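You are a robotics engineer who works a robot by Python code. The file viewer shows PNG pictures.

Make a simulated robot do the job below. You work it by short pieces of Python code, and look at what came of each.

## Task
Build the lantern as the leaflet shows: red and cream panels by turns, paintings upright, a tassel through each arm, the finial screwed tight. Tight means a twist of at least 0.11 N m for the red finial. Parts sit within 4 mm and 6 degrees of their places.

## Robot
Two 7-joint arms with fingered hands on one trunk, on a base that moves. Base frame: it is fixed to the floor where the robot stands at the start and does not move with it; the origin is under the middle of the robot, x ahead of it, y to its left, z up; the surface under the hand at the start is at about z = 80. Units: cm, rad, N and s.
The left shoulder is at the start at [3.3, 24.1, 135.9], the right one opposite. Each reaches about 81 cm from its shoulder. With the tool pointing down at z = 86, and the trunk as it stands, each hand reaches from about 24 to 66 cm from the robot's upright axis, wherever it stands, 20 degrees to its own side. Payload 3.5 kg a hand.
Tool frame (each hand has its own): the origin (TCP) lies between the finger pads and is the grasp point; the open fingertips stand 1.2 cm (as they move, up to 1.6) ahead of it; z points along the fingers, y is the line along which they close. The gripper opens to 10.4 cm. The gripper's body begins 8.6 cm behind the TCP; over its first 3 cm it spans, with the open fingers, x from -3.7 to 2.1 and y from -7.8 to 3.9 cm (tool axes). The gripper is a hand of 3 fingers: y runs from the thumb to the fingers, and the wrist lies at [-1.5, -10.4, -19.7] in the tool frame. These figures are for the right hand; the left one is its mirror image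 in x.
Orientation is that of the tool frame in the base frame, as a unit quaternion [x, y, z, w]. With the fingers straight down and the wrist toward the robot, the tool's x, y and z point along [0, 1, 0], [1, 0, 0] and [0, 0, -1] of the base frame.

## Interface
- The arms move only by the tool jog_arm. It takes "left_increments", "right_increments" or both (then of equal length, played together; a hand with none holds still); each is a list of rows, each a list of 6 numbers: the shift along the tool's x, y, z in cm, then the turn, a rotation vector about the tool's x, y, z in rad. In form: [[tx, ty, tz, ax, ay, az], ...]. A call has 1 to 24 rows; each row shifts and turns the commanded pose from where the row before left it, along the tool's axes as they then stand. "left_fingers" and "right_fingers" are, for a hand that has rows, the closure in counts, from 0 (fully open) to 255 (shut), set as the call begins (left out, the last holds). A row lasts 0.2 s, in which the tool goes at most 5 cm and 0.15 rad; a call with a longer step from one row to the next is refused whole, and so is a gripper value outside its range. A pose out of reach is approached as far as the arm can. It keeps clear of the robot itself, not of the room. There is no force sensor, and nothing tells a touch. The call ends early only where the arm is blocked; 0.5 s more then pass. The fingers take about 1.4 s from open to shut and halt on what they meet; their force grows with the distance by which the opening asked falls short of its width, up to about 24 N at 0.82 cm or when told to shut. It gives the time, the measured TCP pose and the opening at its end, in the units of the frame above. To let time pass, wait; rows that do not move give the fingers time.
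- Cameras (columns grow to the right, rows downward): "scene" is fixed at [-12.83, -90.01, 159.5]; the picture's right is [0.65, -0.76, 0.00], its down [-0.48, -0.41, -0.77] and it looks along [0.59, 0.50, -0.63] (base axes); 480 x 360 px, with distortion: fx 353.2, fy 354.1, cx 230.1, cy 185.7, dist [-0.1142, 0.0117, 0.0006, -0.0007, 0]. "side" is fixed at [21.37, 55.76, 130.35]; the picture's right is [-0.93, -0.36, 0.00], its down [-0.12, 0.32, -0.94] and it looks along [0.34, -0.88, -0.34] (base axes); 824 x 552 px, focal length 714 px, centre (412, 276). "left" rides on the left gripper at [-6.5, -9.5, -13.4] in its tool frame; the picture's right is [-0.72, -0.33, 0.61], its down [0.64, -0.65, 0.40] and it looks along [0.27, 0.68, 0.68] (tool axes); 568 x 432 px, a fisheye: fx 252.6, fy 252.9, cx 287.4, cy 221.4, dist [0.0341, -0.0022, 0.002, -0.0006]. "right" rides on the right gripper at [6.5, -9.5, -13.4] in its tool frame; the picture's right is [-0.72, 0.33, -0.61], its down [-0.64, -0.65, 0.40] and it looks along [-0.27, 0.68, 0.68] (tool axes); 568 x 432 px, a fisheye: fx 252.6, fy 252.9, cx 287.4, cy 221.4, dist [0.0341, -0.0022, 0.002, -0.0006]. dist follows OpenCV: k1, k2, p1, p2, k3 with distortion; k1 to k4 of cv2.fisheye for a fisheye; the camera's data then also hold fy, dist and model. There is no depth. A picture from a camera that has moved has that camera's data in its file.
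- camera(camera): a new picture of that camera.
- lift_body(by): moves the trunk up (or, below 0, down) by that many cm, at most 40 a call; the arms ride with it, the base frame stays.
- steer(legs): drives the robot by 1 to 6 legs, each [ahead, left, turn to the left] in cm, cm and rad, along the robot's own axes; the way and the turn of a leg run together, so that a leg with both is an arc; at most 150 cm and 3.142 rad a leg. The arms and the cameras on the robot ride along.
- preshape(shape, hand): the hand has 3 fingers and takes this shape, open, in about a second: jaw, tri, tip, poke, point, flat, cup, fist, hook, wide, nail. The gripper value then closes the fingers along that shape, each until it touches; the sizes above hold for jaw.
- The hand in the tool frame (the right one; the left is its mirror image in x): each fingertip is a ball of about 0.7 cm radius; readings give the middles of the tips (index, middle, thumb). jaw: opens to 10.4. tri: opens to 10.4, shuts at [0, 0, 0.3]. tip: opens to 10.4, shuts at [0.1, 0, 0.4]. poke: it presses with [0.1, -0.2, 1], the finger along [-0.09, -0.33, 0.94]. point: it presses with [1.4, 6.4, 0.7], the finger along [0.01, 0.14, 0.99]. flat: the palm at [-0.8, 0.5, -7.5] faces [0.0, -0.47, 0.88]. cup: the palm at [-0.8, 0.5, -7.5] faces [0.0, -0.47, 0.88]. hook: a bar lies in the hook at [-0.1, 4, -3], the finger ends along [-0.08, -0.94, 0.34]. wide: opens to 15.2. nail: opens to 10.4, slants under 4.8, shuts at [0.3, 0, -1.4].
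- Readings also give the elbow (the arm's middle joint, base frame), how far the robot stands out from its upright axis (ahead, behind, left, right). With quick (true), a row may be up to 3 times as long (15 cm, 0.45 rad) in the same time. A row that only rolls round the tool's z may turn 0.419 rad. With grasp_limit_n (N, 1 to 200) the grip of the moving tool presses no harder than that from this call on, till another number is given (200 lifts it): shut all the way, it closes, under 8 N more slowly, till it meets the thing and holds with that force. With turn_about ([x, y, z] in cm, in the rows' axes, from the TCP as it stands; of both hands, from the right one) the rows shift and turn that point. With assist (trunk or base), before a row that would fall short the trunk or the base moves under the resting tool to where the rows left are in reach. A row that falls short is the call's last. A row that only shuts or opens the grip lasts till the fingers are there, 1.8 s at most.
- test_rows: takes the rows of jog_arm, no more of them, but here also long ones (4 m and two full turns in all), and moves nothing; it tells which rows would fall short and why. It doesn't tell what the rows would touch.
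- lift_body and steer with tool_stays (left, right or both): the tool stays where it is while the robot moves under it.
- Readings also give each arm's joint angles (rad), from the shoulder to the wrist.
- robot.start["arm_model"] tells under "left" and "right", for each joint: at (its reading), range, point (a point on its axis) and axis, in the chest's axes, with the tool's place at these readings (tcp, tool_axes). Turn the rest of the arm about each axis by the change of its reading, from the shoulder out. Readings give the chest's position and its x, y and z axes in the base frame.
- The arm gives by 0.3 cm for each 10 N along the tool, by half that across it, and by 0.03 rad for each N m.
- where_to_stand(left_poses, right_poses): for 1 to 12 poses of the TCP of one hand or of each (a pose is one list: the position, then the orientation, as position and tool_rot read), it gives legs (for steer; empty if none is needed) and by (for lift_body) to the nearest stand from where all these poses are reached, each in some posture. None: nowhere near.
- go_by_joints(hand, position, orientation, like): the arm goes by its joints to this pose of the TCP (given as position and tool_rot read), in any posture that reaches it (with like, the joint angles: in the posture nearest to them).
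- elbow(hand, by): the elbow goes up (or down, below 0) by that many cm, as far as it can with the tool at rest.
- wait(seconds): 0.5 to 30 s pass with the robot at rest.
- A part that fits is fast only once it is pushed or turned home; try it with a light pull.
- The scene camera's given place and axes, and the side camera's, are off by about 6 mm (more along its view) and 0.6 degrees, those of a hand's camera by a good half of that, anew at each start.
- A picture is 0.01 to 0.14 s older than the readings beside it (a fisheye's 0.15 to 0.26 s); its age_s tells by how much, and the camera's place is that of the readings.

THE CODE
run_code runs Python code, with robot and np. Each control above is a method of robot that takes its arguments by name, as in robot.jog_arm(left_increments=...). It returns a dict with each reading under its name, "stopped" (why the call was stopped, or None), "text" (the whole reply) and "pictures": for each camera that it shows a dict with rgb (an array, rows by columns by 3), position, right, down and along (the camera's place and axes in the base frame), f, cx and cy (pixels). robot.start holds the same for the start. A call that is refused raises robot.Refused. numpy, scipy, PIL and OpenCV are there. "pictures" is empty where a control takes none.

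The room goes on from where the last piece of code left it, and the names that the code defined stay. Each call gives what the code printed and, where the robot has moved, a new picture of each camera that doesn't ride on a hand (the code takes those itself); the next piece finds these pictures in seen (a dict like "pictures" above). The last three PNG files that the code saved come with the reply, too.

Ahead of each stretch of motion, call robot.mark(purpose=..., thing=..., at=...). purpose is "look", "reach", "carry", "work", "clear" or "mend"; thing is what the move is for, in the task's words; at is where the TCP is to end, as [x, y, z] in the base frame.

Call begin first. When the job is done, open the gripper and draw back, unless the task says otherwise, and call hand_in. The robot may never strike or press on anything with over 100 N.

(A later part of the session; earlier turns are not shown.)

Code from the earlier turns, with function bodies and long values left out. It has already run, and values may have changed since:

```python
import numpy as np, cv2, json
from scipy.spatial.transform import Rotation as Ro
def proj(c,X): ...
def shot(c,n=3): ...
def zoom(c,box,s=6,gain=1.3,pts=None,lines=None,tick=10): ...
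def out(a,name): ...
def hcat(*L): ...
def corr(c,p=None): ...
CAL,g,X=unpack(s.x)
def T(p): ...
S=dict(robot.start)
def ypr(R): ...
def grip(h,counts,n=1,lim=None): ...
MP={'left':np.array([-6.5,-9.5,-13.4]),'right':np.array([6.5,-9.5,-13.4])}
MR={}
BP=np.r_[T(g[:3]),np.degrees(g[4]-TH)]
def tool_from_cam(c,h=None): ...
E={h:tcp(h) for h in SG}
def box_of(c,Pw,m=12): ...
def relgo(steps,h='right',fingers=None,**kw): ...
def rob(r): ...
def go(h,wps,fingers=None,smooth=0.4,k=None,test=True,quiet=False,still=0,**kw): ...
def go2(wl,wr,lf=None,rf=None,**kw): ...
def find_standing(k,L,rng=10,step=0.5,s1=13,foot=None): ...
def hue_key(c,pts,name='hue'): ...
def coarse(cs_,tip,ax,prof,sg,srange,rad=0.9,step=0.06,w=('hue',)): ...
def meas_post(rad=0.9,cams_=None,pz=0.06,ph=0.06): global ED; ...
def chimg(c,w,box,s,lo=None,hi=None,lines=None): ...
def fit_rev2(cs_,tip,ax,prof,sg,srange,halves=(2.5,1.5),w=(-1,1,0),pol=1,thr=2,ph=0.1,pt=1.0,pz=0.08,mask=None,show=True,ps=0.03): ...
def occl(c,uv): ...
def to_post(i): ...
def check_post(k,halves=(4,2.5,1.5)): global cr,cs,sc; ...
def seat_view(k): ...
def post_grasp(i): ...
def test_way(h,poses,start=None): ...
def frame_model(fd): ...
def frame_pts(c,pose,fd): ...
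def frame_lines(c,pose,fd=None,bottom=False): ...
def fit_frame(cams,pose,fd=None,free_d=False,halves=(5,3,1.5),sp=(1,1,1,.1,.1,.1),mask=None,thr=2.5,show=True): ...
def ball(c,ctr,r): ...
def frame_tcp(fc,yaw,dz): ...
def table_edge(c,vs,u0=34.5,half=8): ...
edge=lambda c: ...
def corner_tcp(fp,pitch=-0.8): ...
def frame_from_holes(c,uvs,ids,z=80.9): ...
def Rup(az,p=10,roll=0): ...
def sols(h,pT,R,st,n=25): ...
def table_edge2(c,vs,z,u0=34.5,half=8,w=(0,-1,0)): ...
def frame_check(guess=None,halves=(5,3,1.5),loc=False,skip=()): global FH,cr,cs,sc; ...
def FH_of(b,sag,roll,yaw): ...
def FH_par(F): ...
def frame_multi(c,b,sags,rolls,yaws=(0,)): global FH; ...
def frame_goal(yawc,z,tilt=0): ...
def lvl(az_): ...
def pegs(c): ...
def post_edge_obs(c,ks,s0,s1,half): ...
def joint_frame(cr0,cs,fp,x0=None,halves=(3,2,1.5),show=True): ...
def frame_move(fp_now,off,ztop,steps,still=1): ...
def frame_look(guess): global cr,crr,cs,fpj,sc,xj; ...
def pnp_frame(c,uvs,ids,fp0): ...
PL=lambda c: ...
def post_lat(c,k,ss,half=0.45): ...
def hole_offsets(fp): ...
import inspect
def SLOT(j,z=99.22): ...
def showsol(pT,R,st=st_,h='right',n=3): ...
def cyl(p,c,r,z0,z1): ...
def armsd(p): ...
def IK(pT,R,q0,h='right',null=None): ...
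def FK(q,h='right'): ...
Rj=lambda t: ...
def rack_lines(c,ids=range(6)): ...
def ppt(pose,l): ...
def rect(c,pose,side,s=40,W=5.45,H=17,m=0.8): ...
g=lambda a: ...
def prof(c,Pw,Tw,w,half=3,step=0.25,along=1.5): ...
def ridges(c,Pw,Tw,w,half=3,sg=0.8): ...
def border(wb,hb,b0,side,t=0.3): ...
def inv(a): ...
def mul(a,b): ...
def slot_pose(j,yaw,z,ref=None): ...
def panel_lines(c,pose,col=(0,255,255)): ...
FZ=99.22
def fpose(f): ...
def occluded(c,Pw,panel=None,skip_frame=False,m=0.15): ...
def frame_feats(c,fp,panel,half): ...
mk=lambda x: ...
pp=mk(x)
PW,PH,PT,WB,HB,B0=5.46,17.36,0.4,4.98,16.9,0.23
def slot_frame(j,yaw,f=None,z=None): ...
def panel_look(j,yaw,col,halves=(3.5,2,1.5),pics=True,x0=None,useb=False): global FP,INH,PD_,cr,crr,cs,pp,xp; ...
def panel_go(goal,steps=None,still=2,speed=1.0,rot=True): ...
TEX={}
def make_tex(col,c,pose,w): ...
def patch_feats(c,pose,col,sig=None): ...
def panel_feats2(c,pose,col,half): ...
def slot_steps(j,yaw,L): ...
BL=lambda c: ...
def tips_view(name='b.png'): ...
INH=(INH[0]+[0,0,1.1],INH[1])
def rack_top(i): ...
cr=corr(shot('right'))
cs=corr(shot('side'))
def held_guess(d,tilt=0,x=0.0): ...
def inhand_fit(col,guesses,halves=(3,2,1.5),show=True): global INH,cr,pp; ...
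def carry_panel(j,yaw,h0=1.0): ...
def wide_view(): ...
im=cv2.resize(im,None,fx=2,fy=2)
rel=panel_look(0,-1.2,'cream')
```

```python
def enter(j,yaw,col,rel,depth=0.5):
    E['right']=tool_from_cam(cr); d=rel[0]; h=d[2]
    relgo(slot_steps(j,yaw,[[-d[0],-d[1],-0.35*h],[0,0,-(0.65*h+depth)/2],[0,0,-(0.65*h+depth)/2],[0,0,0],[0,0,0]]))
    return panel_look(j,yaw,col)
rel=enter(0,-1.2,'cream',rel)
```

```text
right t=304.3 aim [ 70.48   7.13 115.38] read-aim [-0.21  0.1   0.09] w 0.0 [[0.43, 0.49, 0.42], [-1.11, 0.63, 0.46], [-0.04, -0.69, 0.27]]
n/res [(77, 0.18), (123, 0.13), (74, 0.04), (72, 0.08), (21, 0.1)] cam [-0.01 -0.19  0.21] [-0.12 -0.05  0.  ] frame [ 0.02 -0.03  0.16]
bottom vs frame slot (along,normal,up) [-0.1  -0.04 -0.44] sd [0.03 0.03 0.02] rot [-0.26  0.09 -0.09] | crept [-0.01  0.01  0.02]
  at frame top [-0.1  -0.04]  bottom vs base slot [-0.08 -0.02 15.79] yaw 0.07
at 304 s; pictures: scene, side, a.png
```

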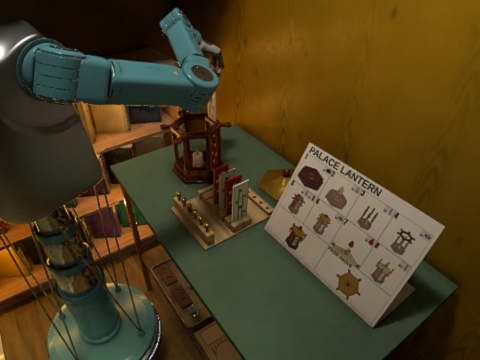

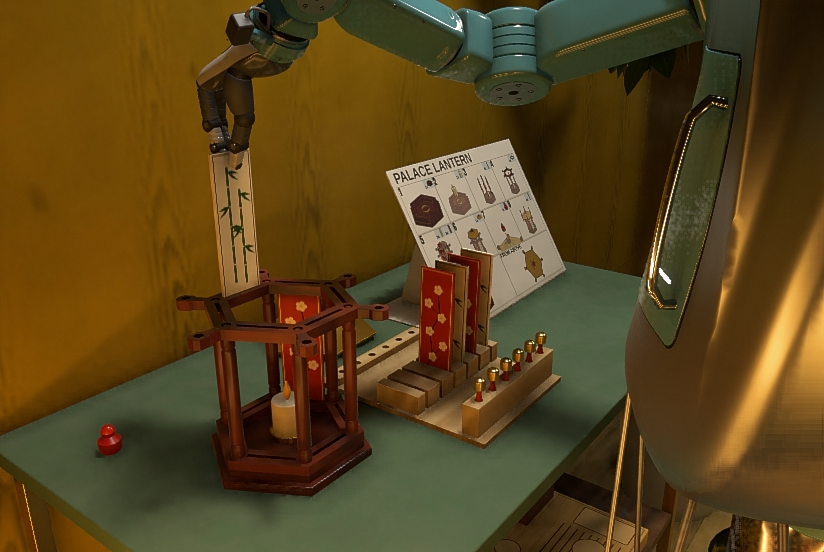

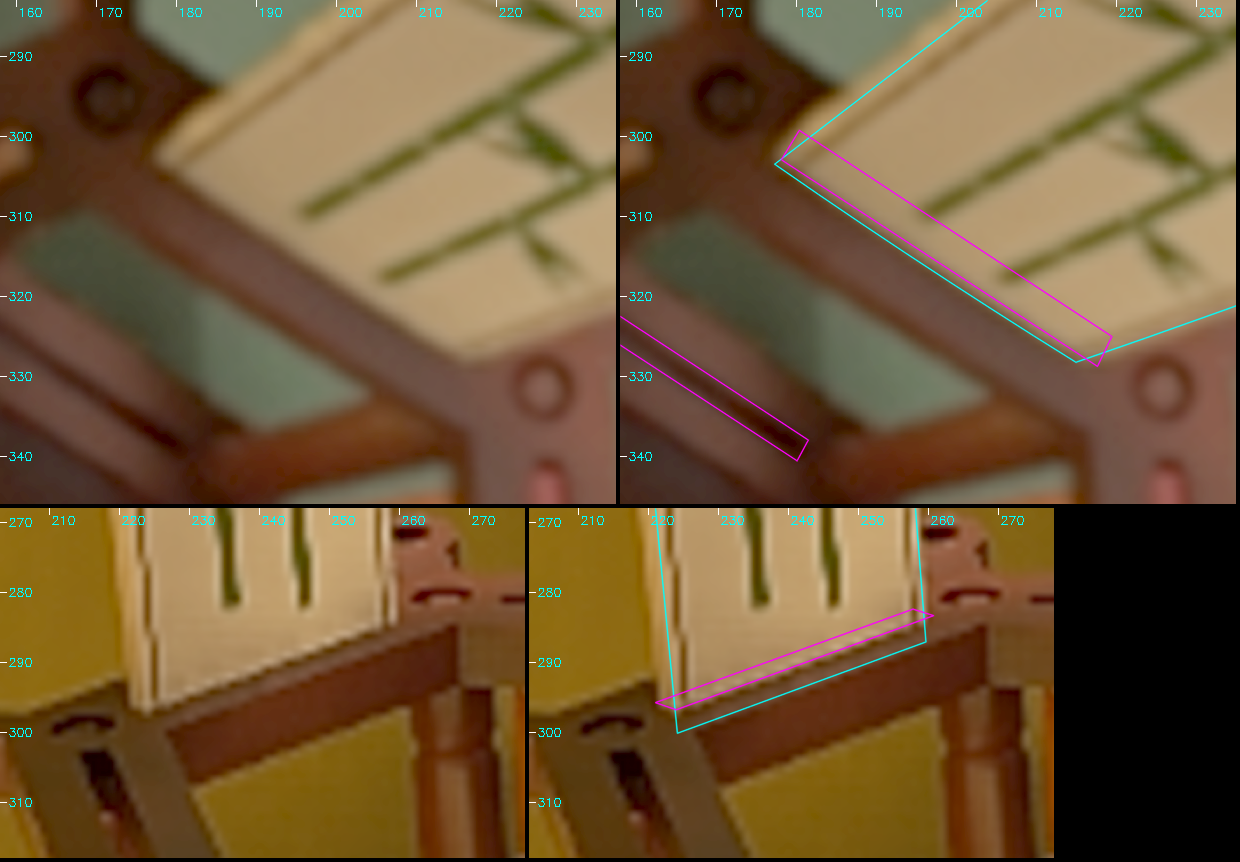

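```python
def tip_height():
    return float((T(ppt(tool_from_cam(cr),S['right_fingertips']))[:,2]-FZ).min())
def slide(j,yaw,col,rel,left=1.45):
    E['right']=tool_from_cam(cr); p=T(E['right'][0]); dz=tip_height()-left; d=slot_steps(j,yaw,[[-rel[0][0],-rel[0][1],0]])[0]
    go('right',[(p+d+[0,0,-dz],None,2.3)],smooth=0.3,still=2,k=0)
    r=panel_look(j,yaw,col); tips_view(); return r
rel=slide(0,-1.2,'cream',rel)
```

```text
right t=306.4 aim [ 70.47   7.15 101.1 ] read-aim [-0.28 -0.05  0.13] [ 0.25 -0.23 -0.01] w 0.0 q [ 0.97  0.4  -1.12  1.42  0.28 -1.4   1.31] elb [ 46.41 -19.69 119.62]
n/res [(50, 0.19), (128, 0.12), (62, 0.07), (37, 0.06), (28, 0.18)] cam [-0.02 -0.2   0.23] [-0.13 -0.29 -0.03] frame [ 0.02 -0.02  0.14]
bottom vs frame slot (along,normal,up) [ -0.25  -0.05 -14.9 ] sd [0.04 0.05 0.03] rot [-0.27  0.84  1.27] | crept [ 0.13 -0.05 -0.01]
  at frame top [-0.03  0.03]  bottom vs base slot [-0.25 -0.03  1.34] yaw 1.41
tips in panel frame (from top) [[-0.56  0.73 -1.06]
 [ 1.08  0.78 -1.11]
 [-0.04 -0.51 -1.02]] over frame [1.41 1.34 1.45]
at 306 s; pictures: scene, side, a.png, b.png
```

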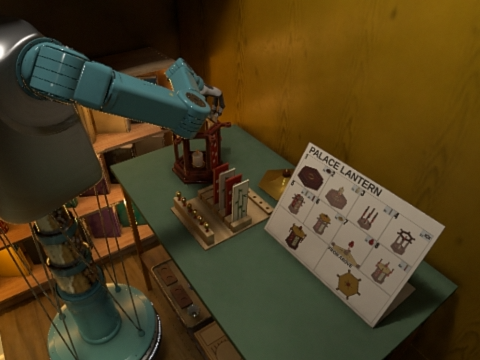

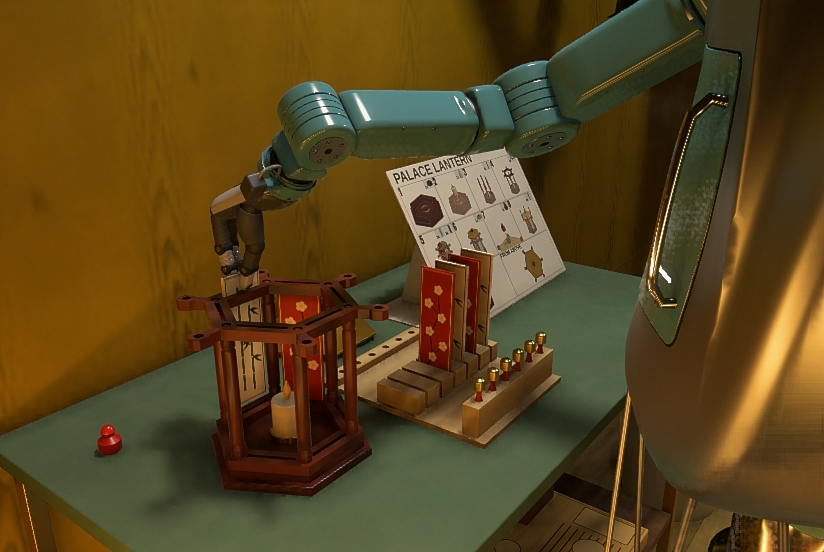

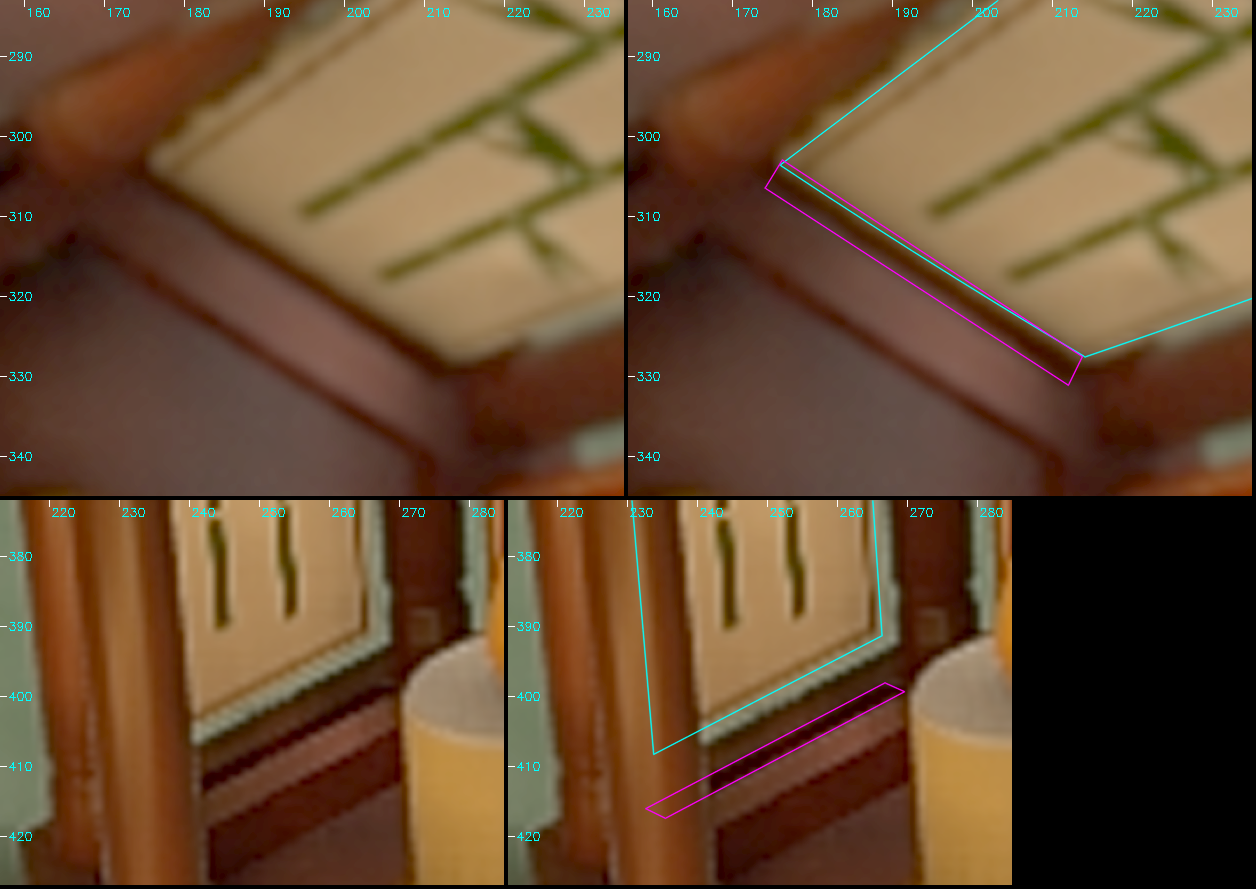

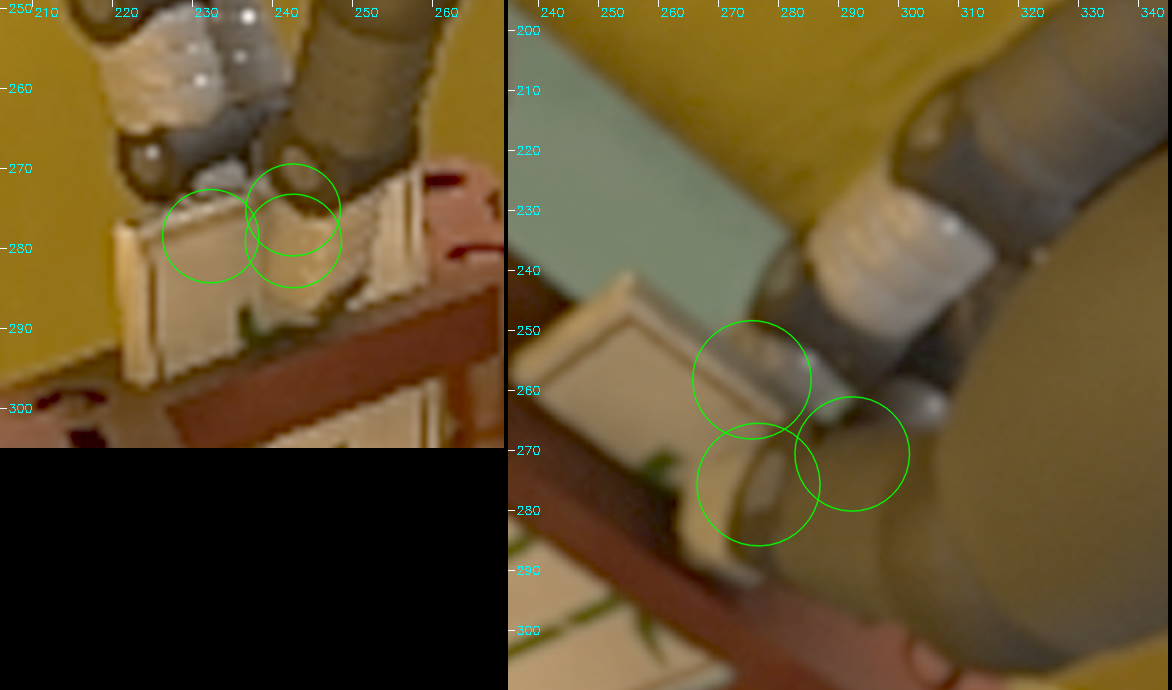

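```python
def base_slot(j,yaw,h): return slot_frame(j,yaw,BP[[0,1,3]],BP[2]+h)
panel_go(base_slot(0,-1.2,1.0))
rel=panel_look(0,-1.2,'cream'); tips_view()
```

```text
right t=307.3 aim [ 70.4    7.15 100.66] read-aim [-0.32 -0.09  0.27] [-0.37  0.    0.13] w 0.0 q [ 0.97  0.38 -1.13  1.4   0.26 -1.42  1.33] elb [ 46.61 -19.02 119.65]
n/res [(9, 0.1), (125, 0.1), (62, 0.08), (21, 0.1), (2, 1.08)] cam [ 0.09 -0.06  0.07] [-0.36 -0.06  0.38] frame [ 0.02 -0.04  0.12]
bottom vs frame slot (along,normal,up) [  0.26  -0.39 -15.02] sd [0.09 0.12 0.07] rot [-0.19 -0.16  0.34] | crept [ 0.05 -0.06 -0.14]
  at frame top [ 0.22 -0.34]  bottom vs base slot [ 0.28 -0.37  1.21] yaw 0.46
tips in panel frame (from top) [[-0.51  0.79 -1.19]
 [ 1.13  0.82 -1.24]
 [-0.01 -0.45 -1.15]] over frame [1.14 1.1  1.18]
at 307 s; pictures: scene, side, a.png, b.png
```

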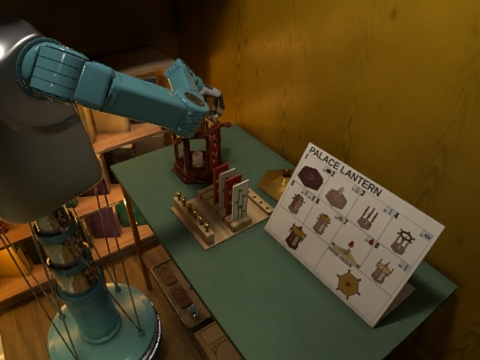

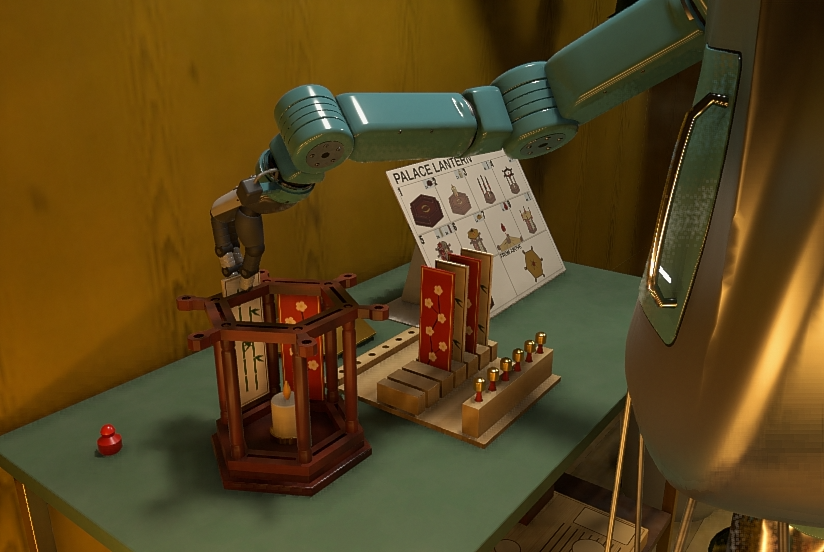

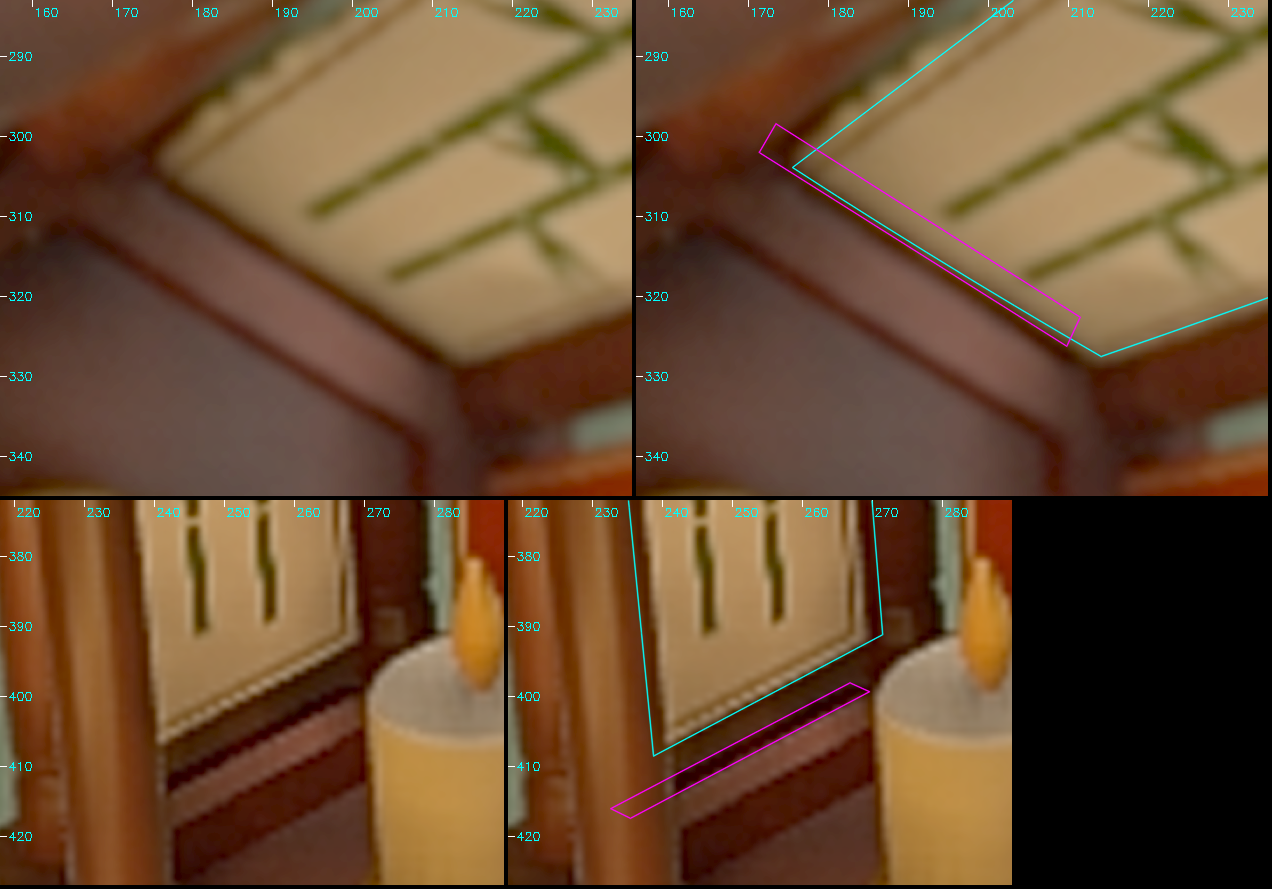

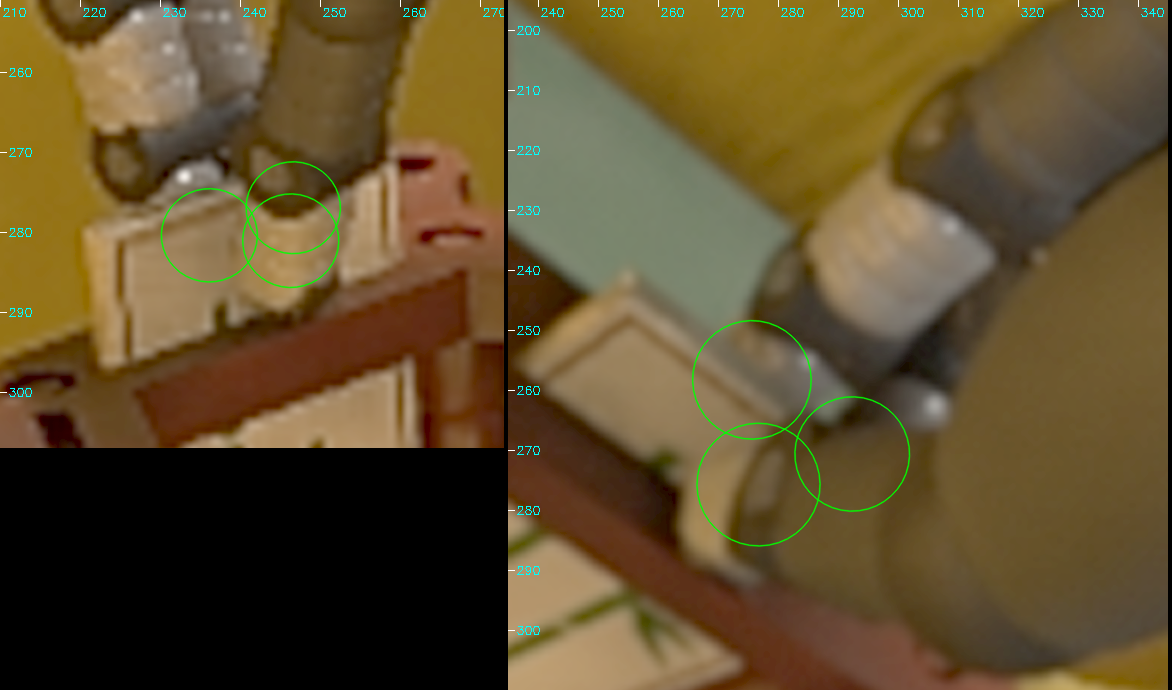

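```python
def cam_at(c,tool):
    h=c['name']; Rm=MR[h]@Ro.from_rotvec(CAL[h][3:]).as_matrix(); pm=MP[h]+MR[h]@CAL[h][:3]
    d=dict(c); d['position']=tool[0]+tool[1]@pm; d['right'],d['down'],d['along']=(tool[1]@Rm).T; return d
_plsrc=inspect.getsource(panel_look)
_new=_plsrc.replace("crr=corr(shot('right')); cs=corr(shot('side'))","crr=corr(shot('right')); cs=corr(shot('side')); crr=cam_at(crr,blend(E['right'],tool_from_cam(crr),kread))").replace("useb=False)","useb=False,kread=0.0)").replace("min(half,2),thr=2.5","min(half,2.5),thr=2.5")
exec(_new)
INH=(INH[0]+[-0.05,0.06,0.14],INH[1])
rel=panel_look(0,-1.2,'cream'); tips_view()
```

```text
n/res [(51, 0.16), (127, 0.13), (57, 0.06), (39, 0.16), (24, 0.17)] cam [ 0.1   0.01 -0.03] [ 0.07 -0.04 -0.24] frame [ 0.02 -0.04  0.07]
bottom vs frame slot (along,normal,up) [  0.07  -0.03 -15.13] sd [0.04 0.05 0.03] rot [-0.03 -0.18  0.41] | crept [ 0.01 -0.   -0.02]
  at frame top [ 0.02 -0.02]  bottom vs base slot [ 0.1  -0.01  1.11] yaw 0.48
tips in panel frame (from top) [[-0.54  0.75 -1.08]
 [ 1.1   0.79 -1.13]
 [-0.03 -0.49 -1.04]] over frame [1.15 1.11 1.19]
at 307 s; pictures: a.png, b.png
```

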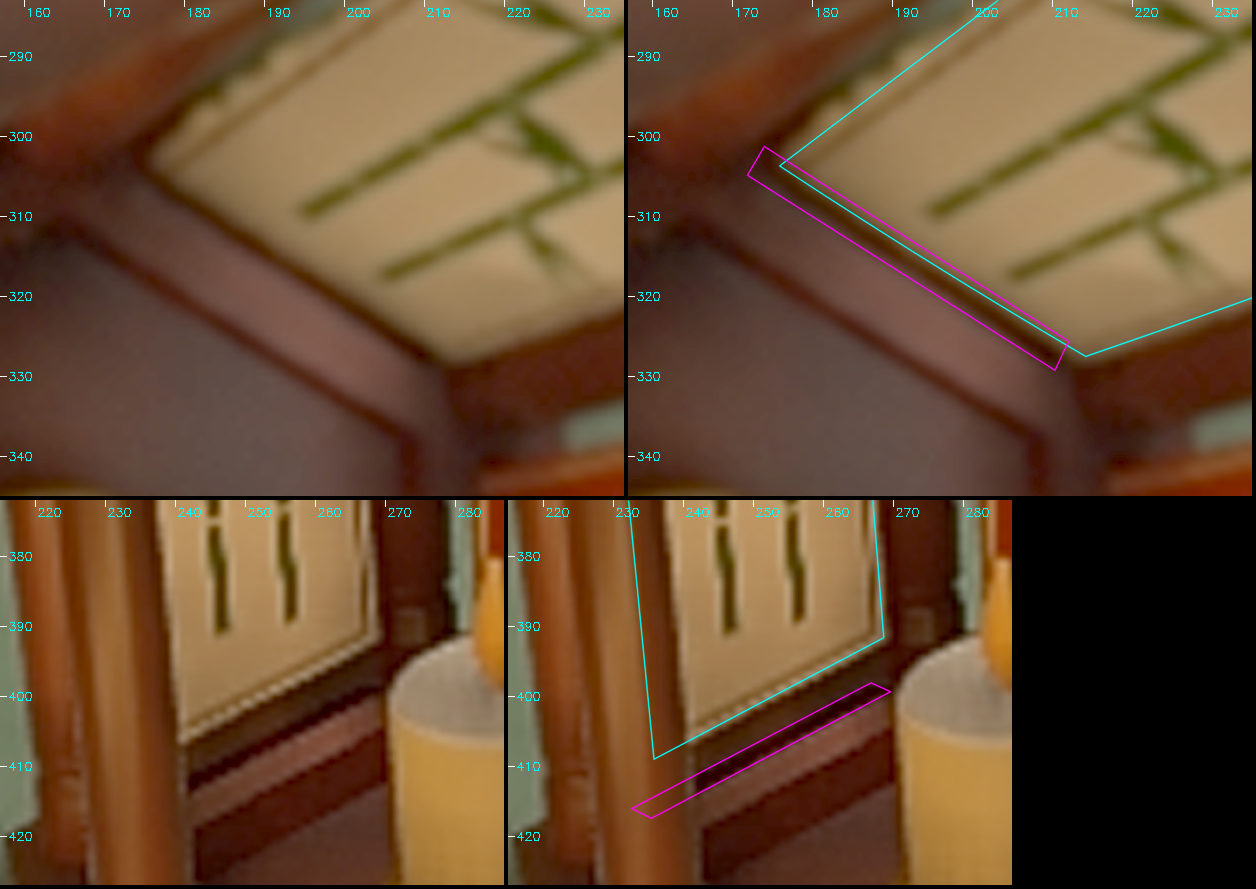

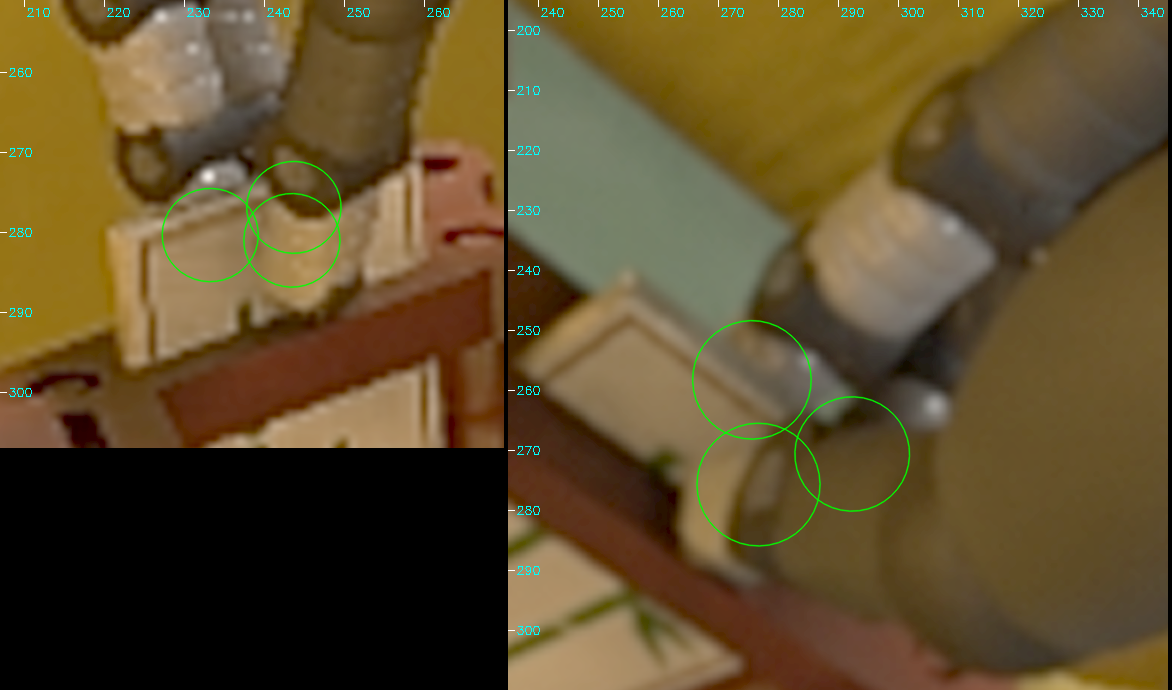

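```python
E['right']=tool_from_cam(cr)
r=relgo(slot_steps(0,-1.2,[[-0.08,0,0],[0,0,0],[0,0,0],[0,0,0]]),fingers=254,grasp_limit_n=1.5)
rel=panel_look(0,-1.2,'cream'); tips_view()
```

```text
right t=308.5 aim [ 70.41   7.17 100.74] read-aim [-0.27  0.02  0.24] w 0.0 [[0.62, 0.58, 0.49], [-1.08, 0.66, 0.44], [0.0, -0.9, 0.35]]
n/res [(47, 0.16), (128, 0.11), (59, 0.06), (39, 0.21), (24, 0.19)] cam [-0.04 -0.11  0.03] [-0.26  0.2   0.11] frame [-0.1   0.06  0.47]
bottom vs frame slot (along,normal,up) [  0.22   0.04 -15.14] sd [0.04 0.05 0.03] rot [-0.17 -0.56  0.46] | crept [-0.06 -0.07  0.02]
  at frame top [0.08 0.08]  bottom vs base slot [ 0.11 -0.06  1.1 ] yaw 0.93
tips in panel frame (from top) [[-0.6   0.87 -1.11]
 [ 1.1   0.85 -1.08]
 [-0.07 -0.65 -1.11]] over frame [1.1  1.15 1.11]
at 309 s; pictures: scene, side, a.png, b.png
```

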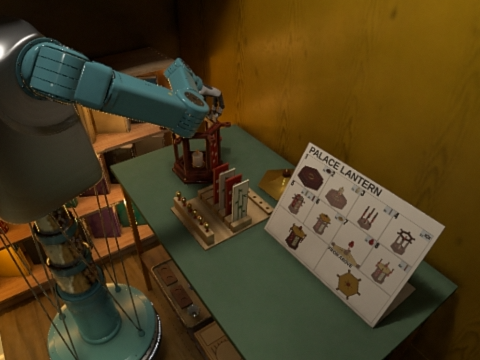

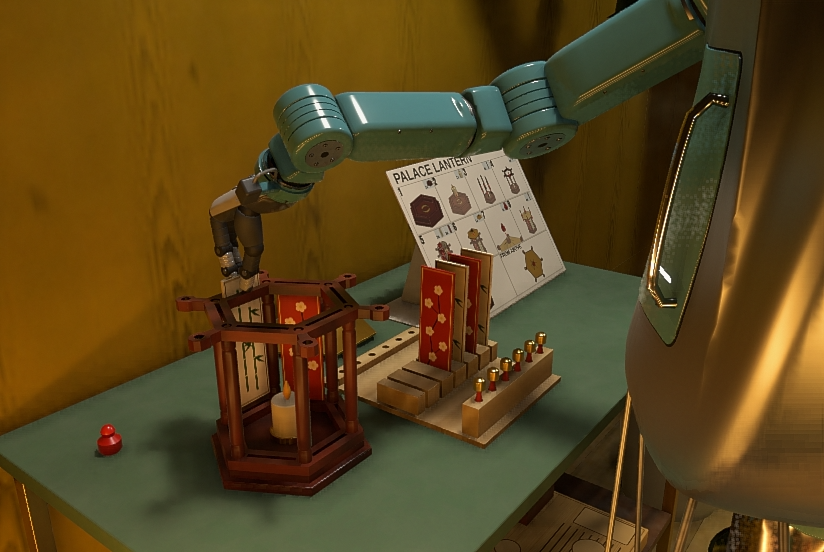

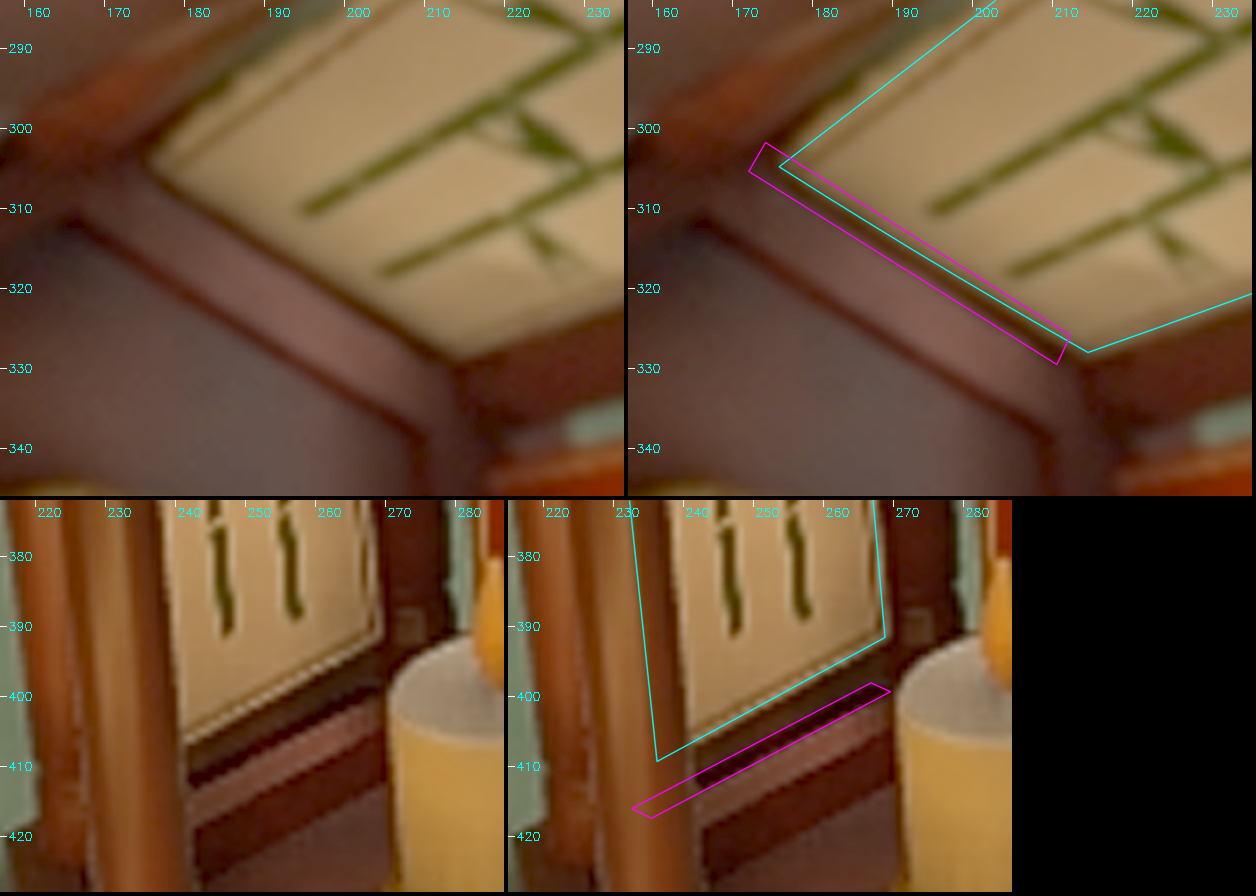

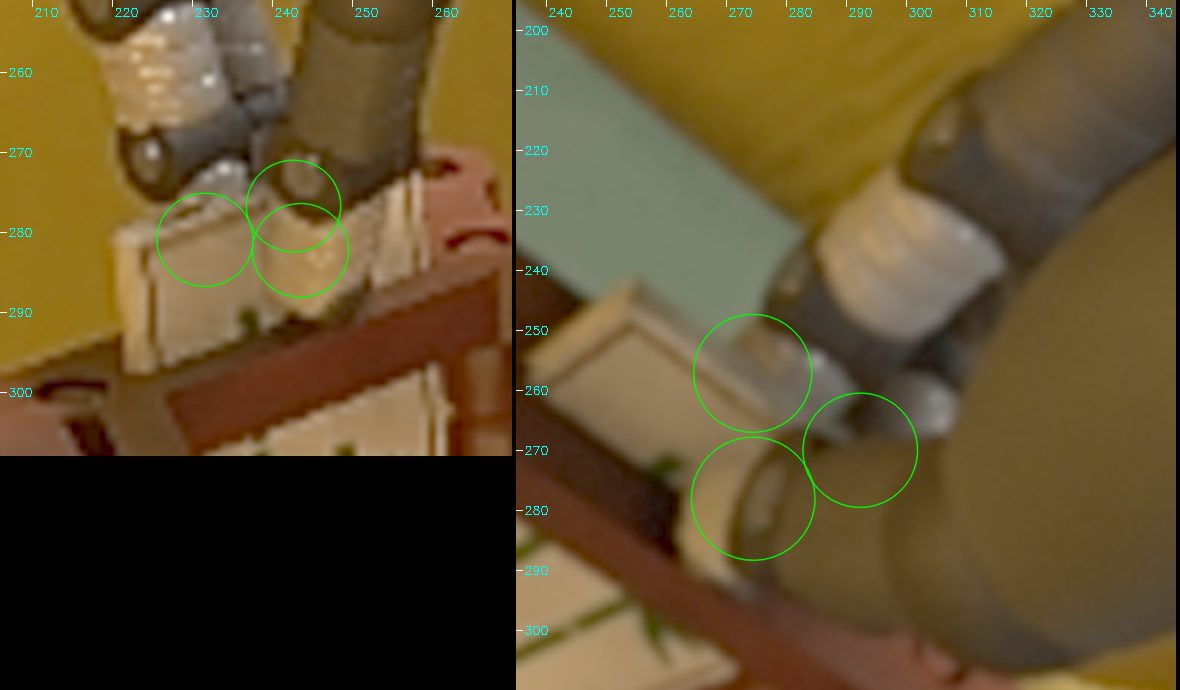

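```python
E['right']=tool_from_cam(cr)
r=relgo(slot_steps(0,-1.2,[[-0.06,0.06,0.1],[0,0,0],[0,0,0]]))
rel=panel_look(0,-1.2,'cream'); tips_view()
```

```text
right t=309.2 aim [ 70.51   7.23 100.86] read-aim [-0.19  0.03  0.14] w 0.0 [[0.54, 0.42, 0.49], [-1.08, 0.66, 0.44], [-0.03, -0.89, 0.33]]
n/res [(50, 0.24), (127, 0.1), (50, 0.08), (40, 0.12), (28, 0.18)] cam [0.   0.01 0.13] [ 0.06 -0.14 -0.19] frame [-0.01  0.06  0.65]
bottom vs frame slot (along,normal,up) [  0.4    0.05 -15.14] sd [0.04 0.04 0.03] rot [ 0.06 -1.39  0.8 ] | crept [-0.19 -0.02  0.  ]
  at frame top [0.03 0.04]  bottom vs base slot [0.26 0.04 1.09] yaw 1.45
tips in panel frame (from top) [[-0.49  0.83 -1.12]
 [ 1.15  0.96 -1.1 ]
 [-0.   -0.52 -1.08]] over frame [1.08 1.14 1.13]
at 309 s; pictures: scene, side, a.png, b.png
```

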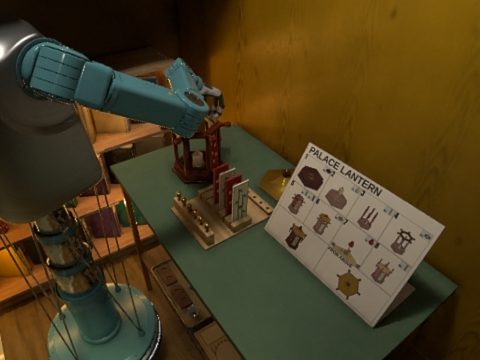

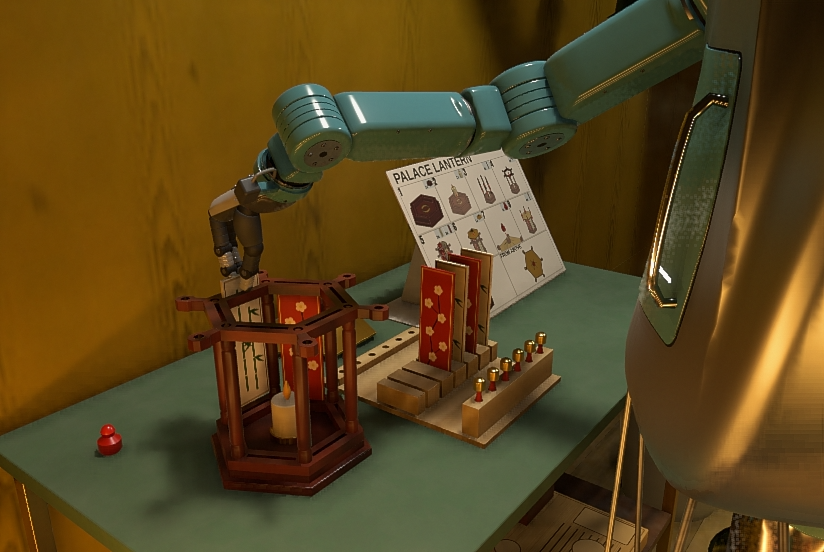

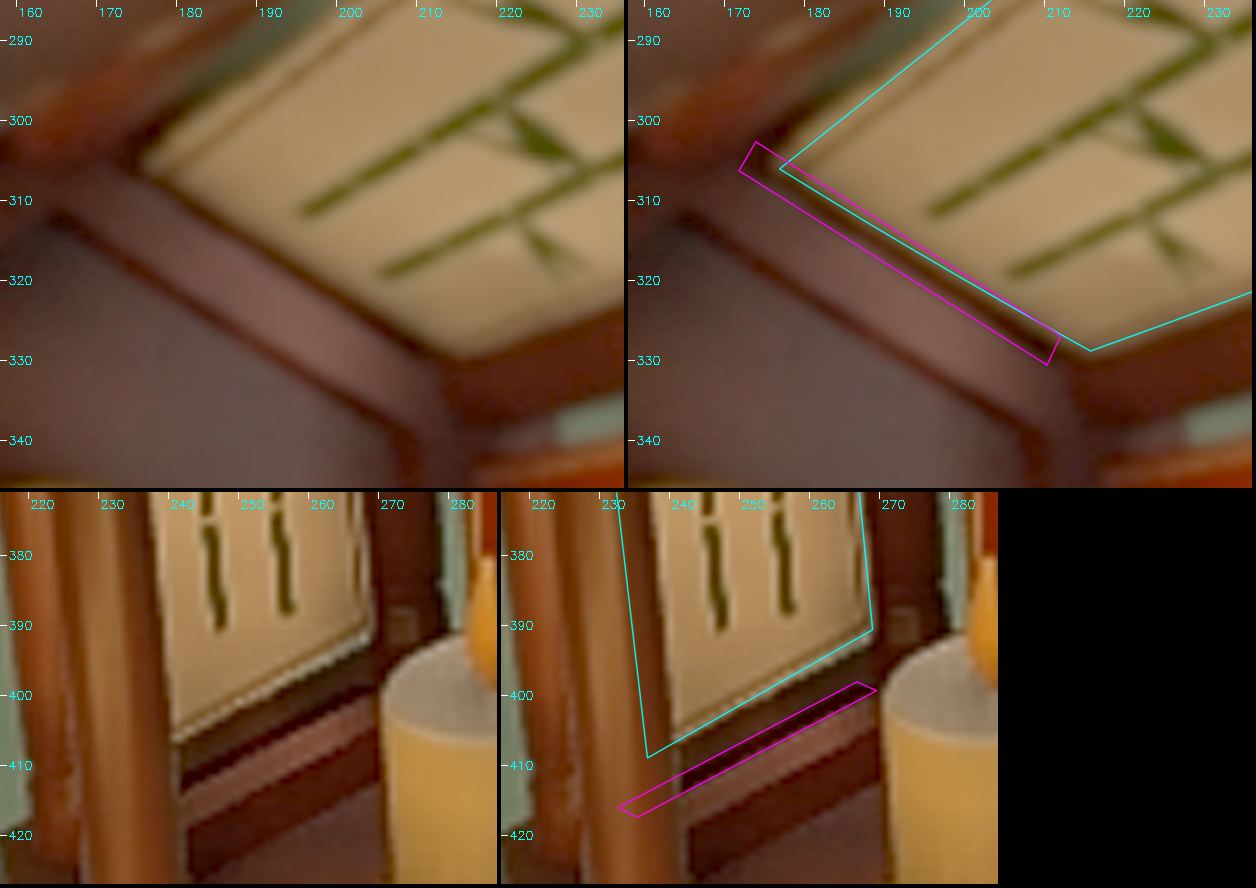

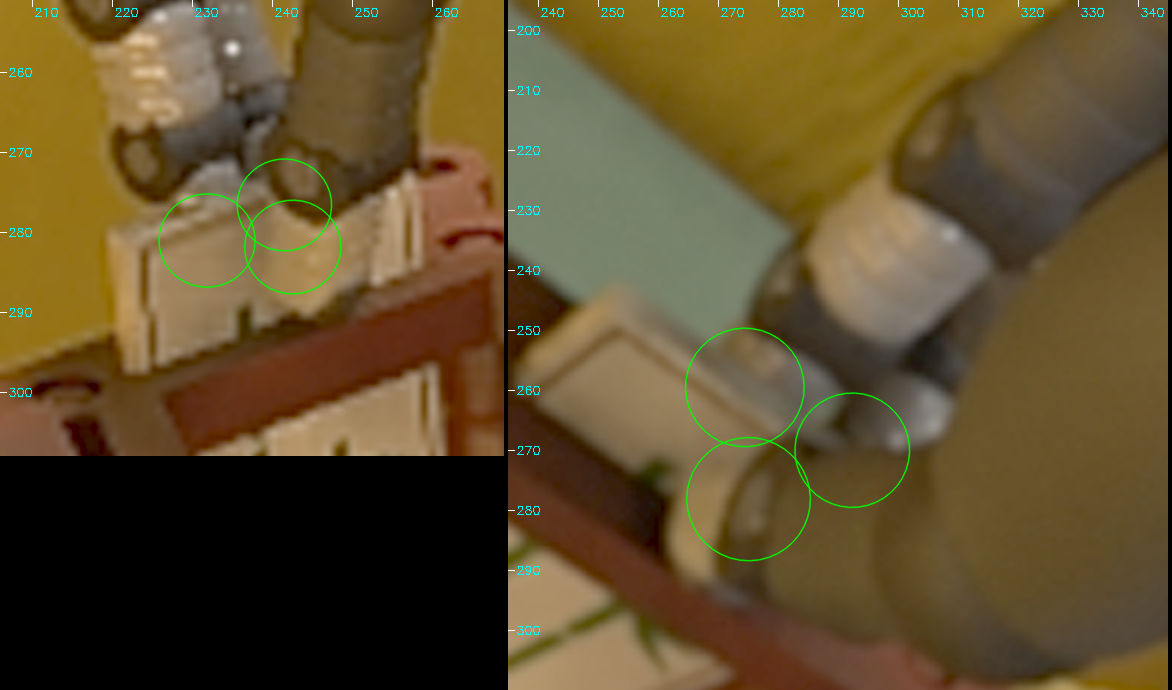

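```python
panel_go(base_slot(0,-1.2,1.25),still=1)
rel=panel_look(0,-1.2,'cream'); tips_view()
rb=mul(inv(base_slot(0,-1.2,0)),pp)
if abs(rb[0][0])<0.12 and abs(rb[0][1])<0.065:
    grip('right',232,n=1); print('released')
    cs=corr(shot('side')); out(zoom(cs,(200,250,330,440),5,1.6),'c.png')
```

```text
right t=310.0 aim [ 70.58   7.06 100.92] read-aim [-0.27  0.06  0.14] [ 0.01  0.1  -0.19] w 0.0 q [ 0.97  0.38 -1.11  1.41  0.26 -1.42  1.35] elb [ 46.24 -19.36 119.62]
n/res [(52, 0.19), (126, 0.12), (55, 0.08), (36, 0.1), (29, 0.21)] cam [-0.02  0.02 -0.09] [ 0.05 -0.19 -0.17] frame [ 0.02 -0.02  0.08]
bottom vs frame slot (along,normal,up) [ -0.05   0.3  -14.99] sd [0.04 0.05 0.03] rot [ 1.57 -0.2  -0.06] | crept [-0.    0.44  0.05]
  at frame top [-0.1  -0.11]  bottom vs base slot [-0.04  0.32  1.25] yaw 0.02
tips in panel frame (from top) [[-0.46  0.87 -1.12]
 [ 1.17  1.   -1.11]
 [ 0.03 -0.48 -1.05]] over frame [1.27 1.29 1.31]
at 310 s; pictures: scene, side, a.png, b.png
```

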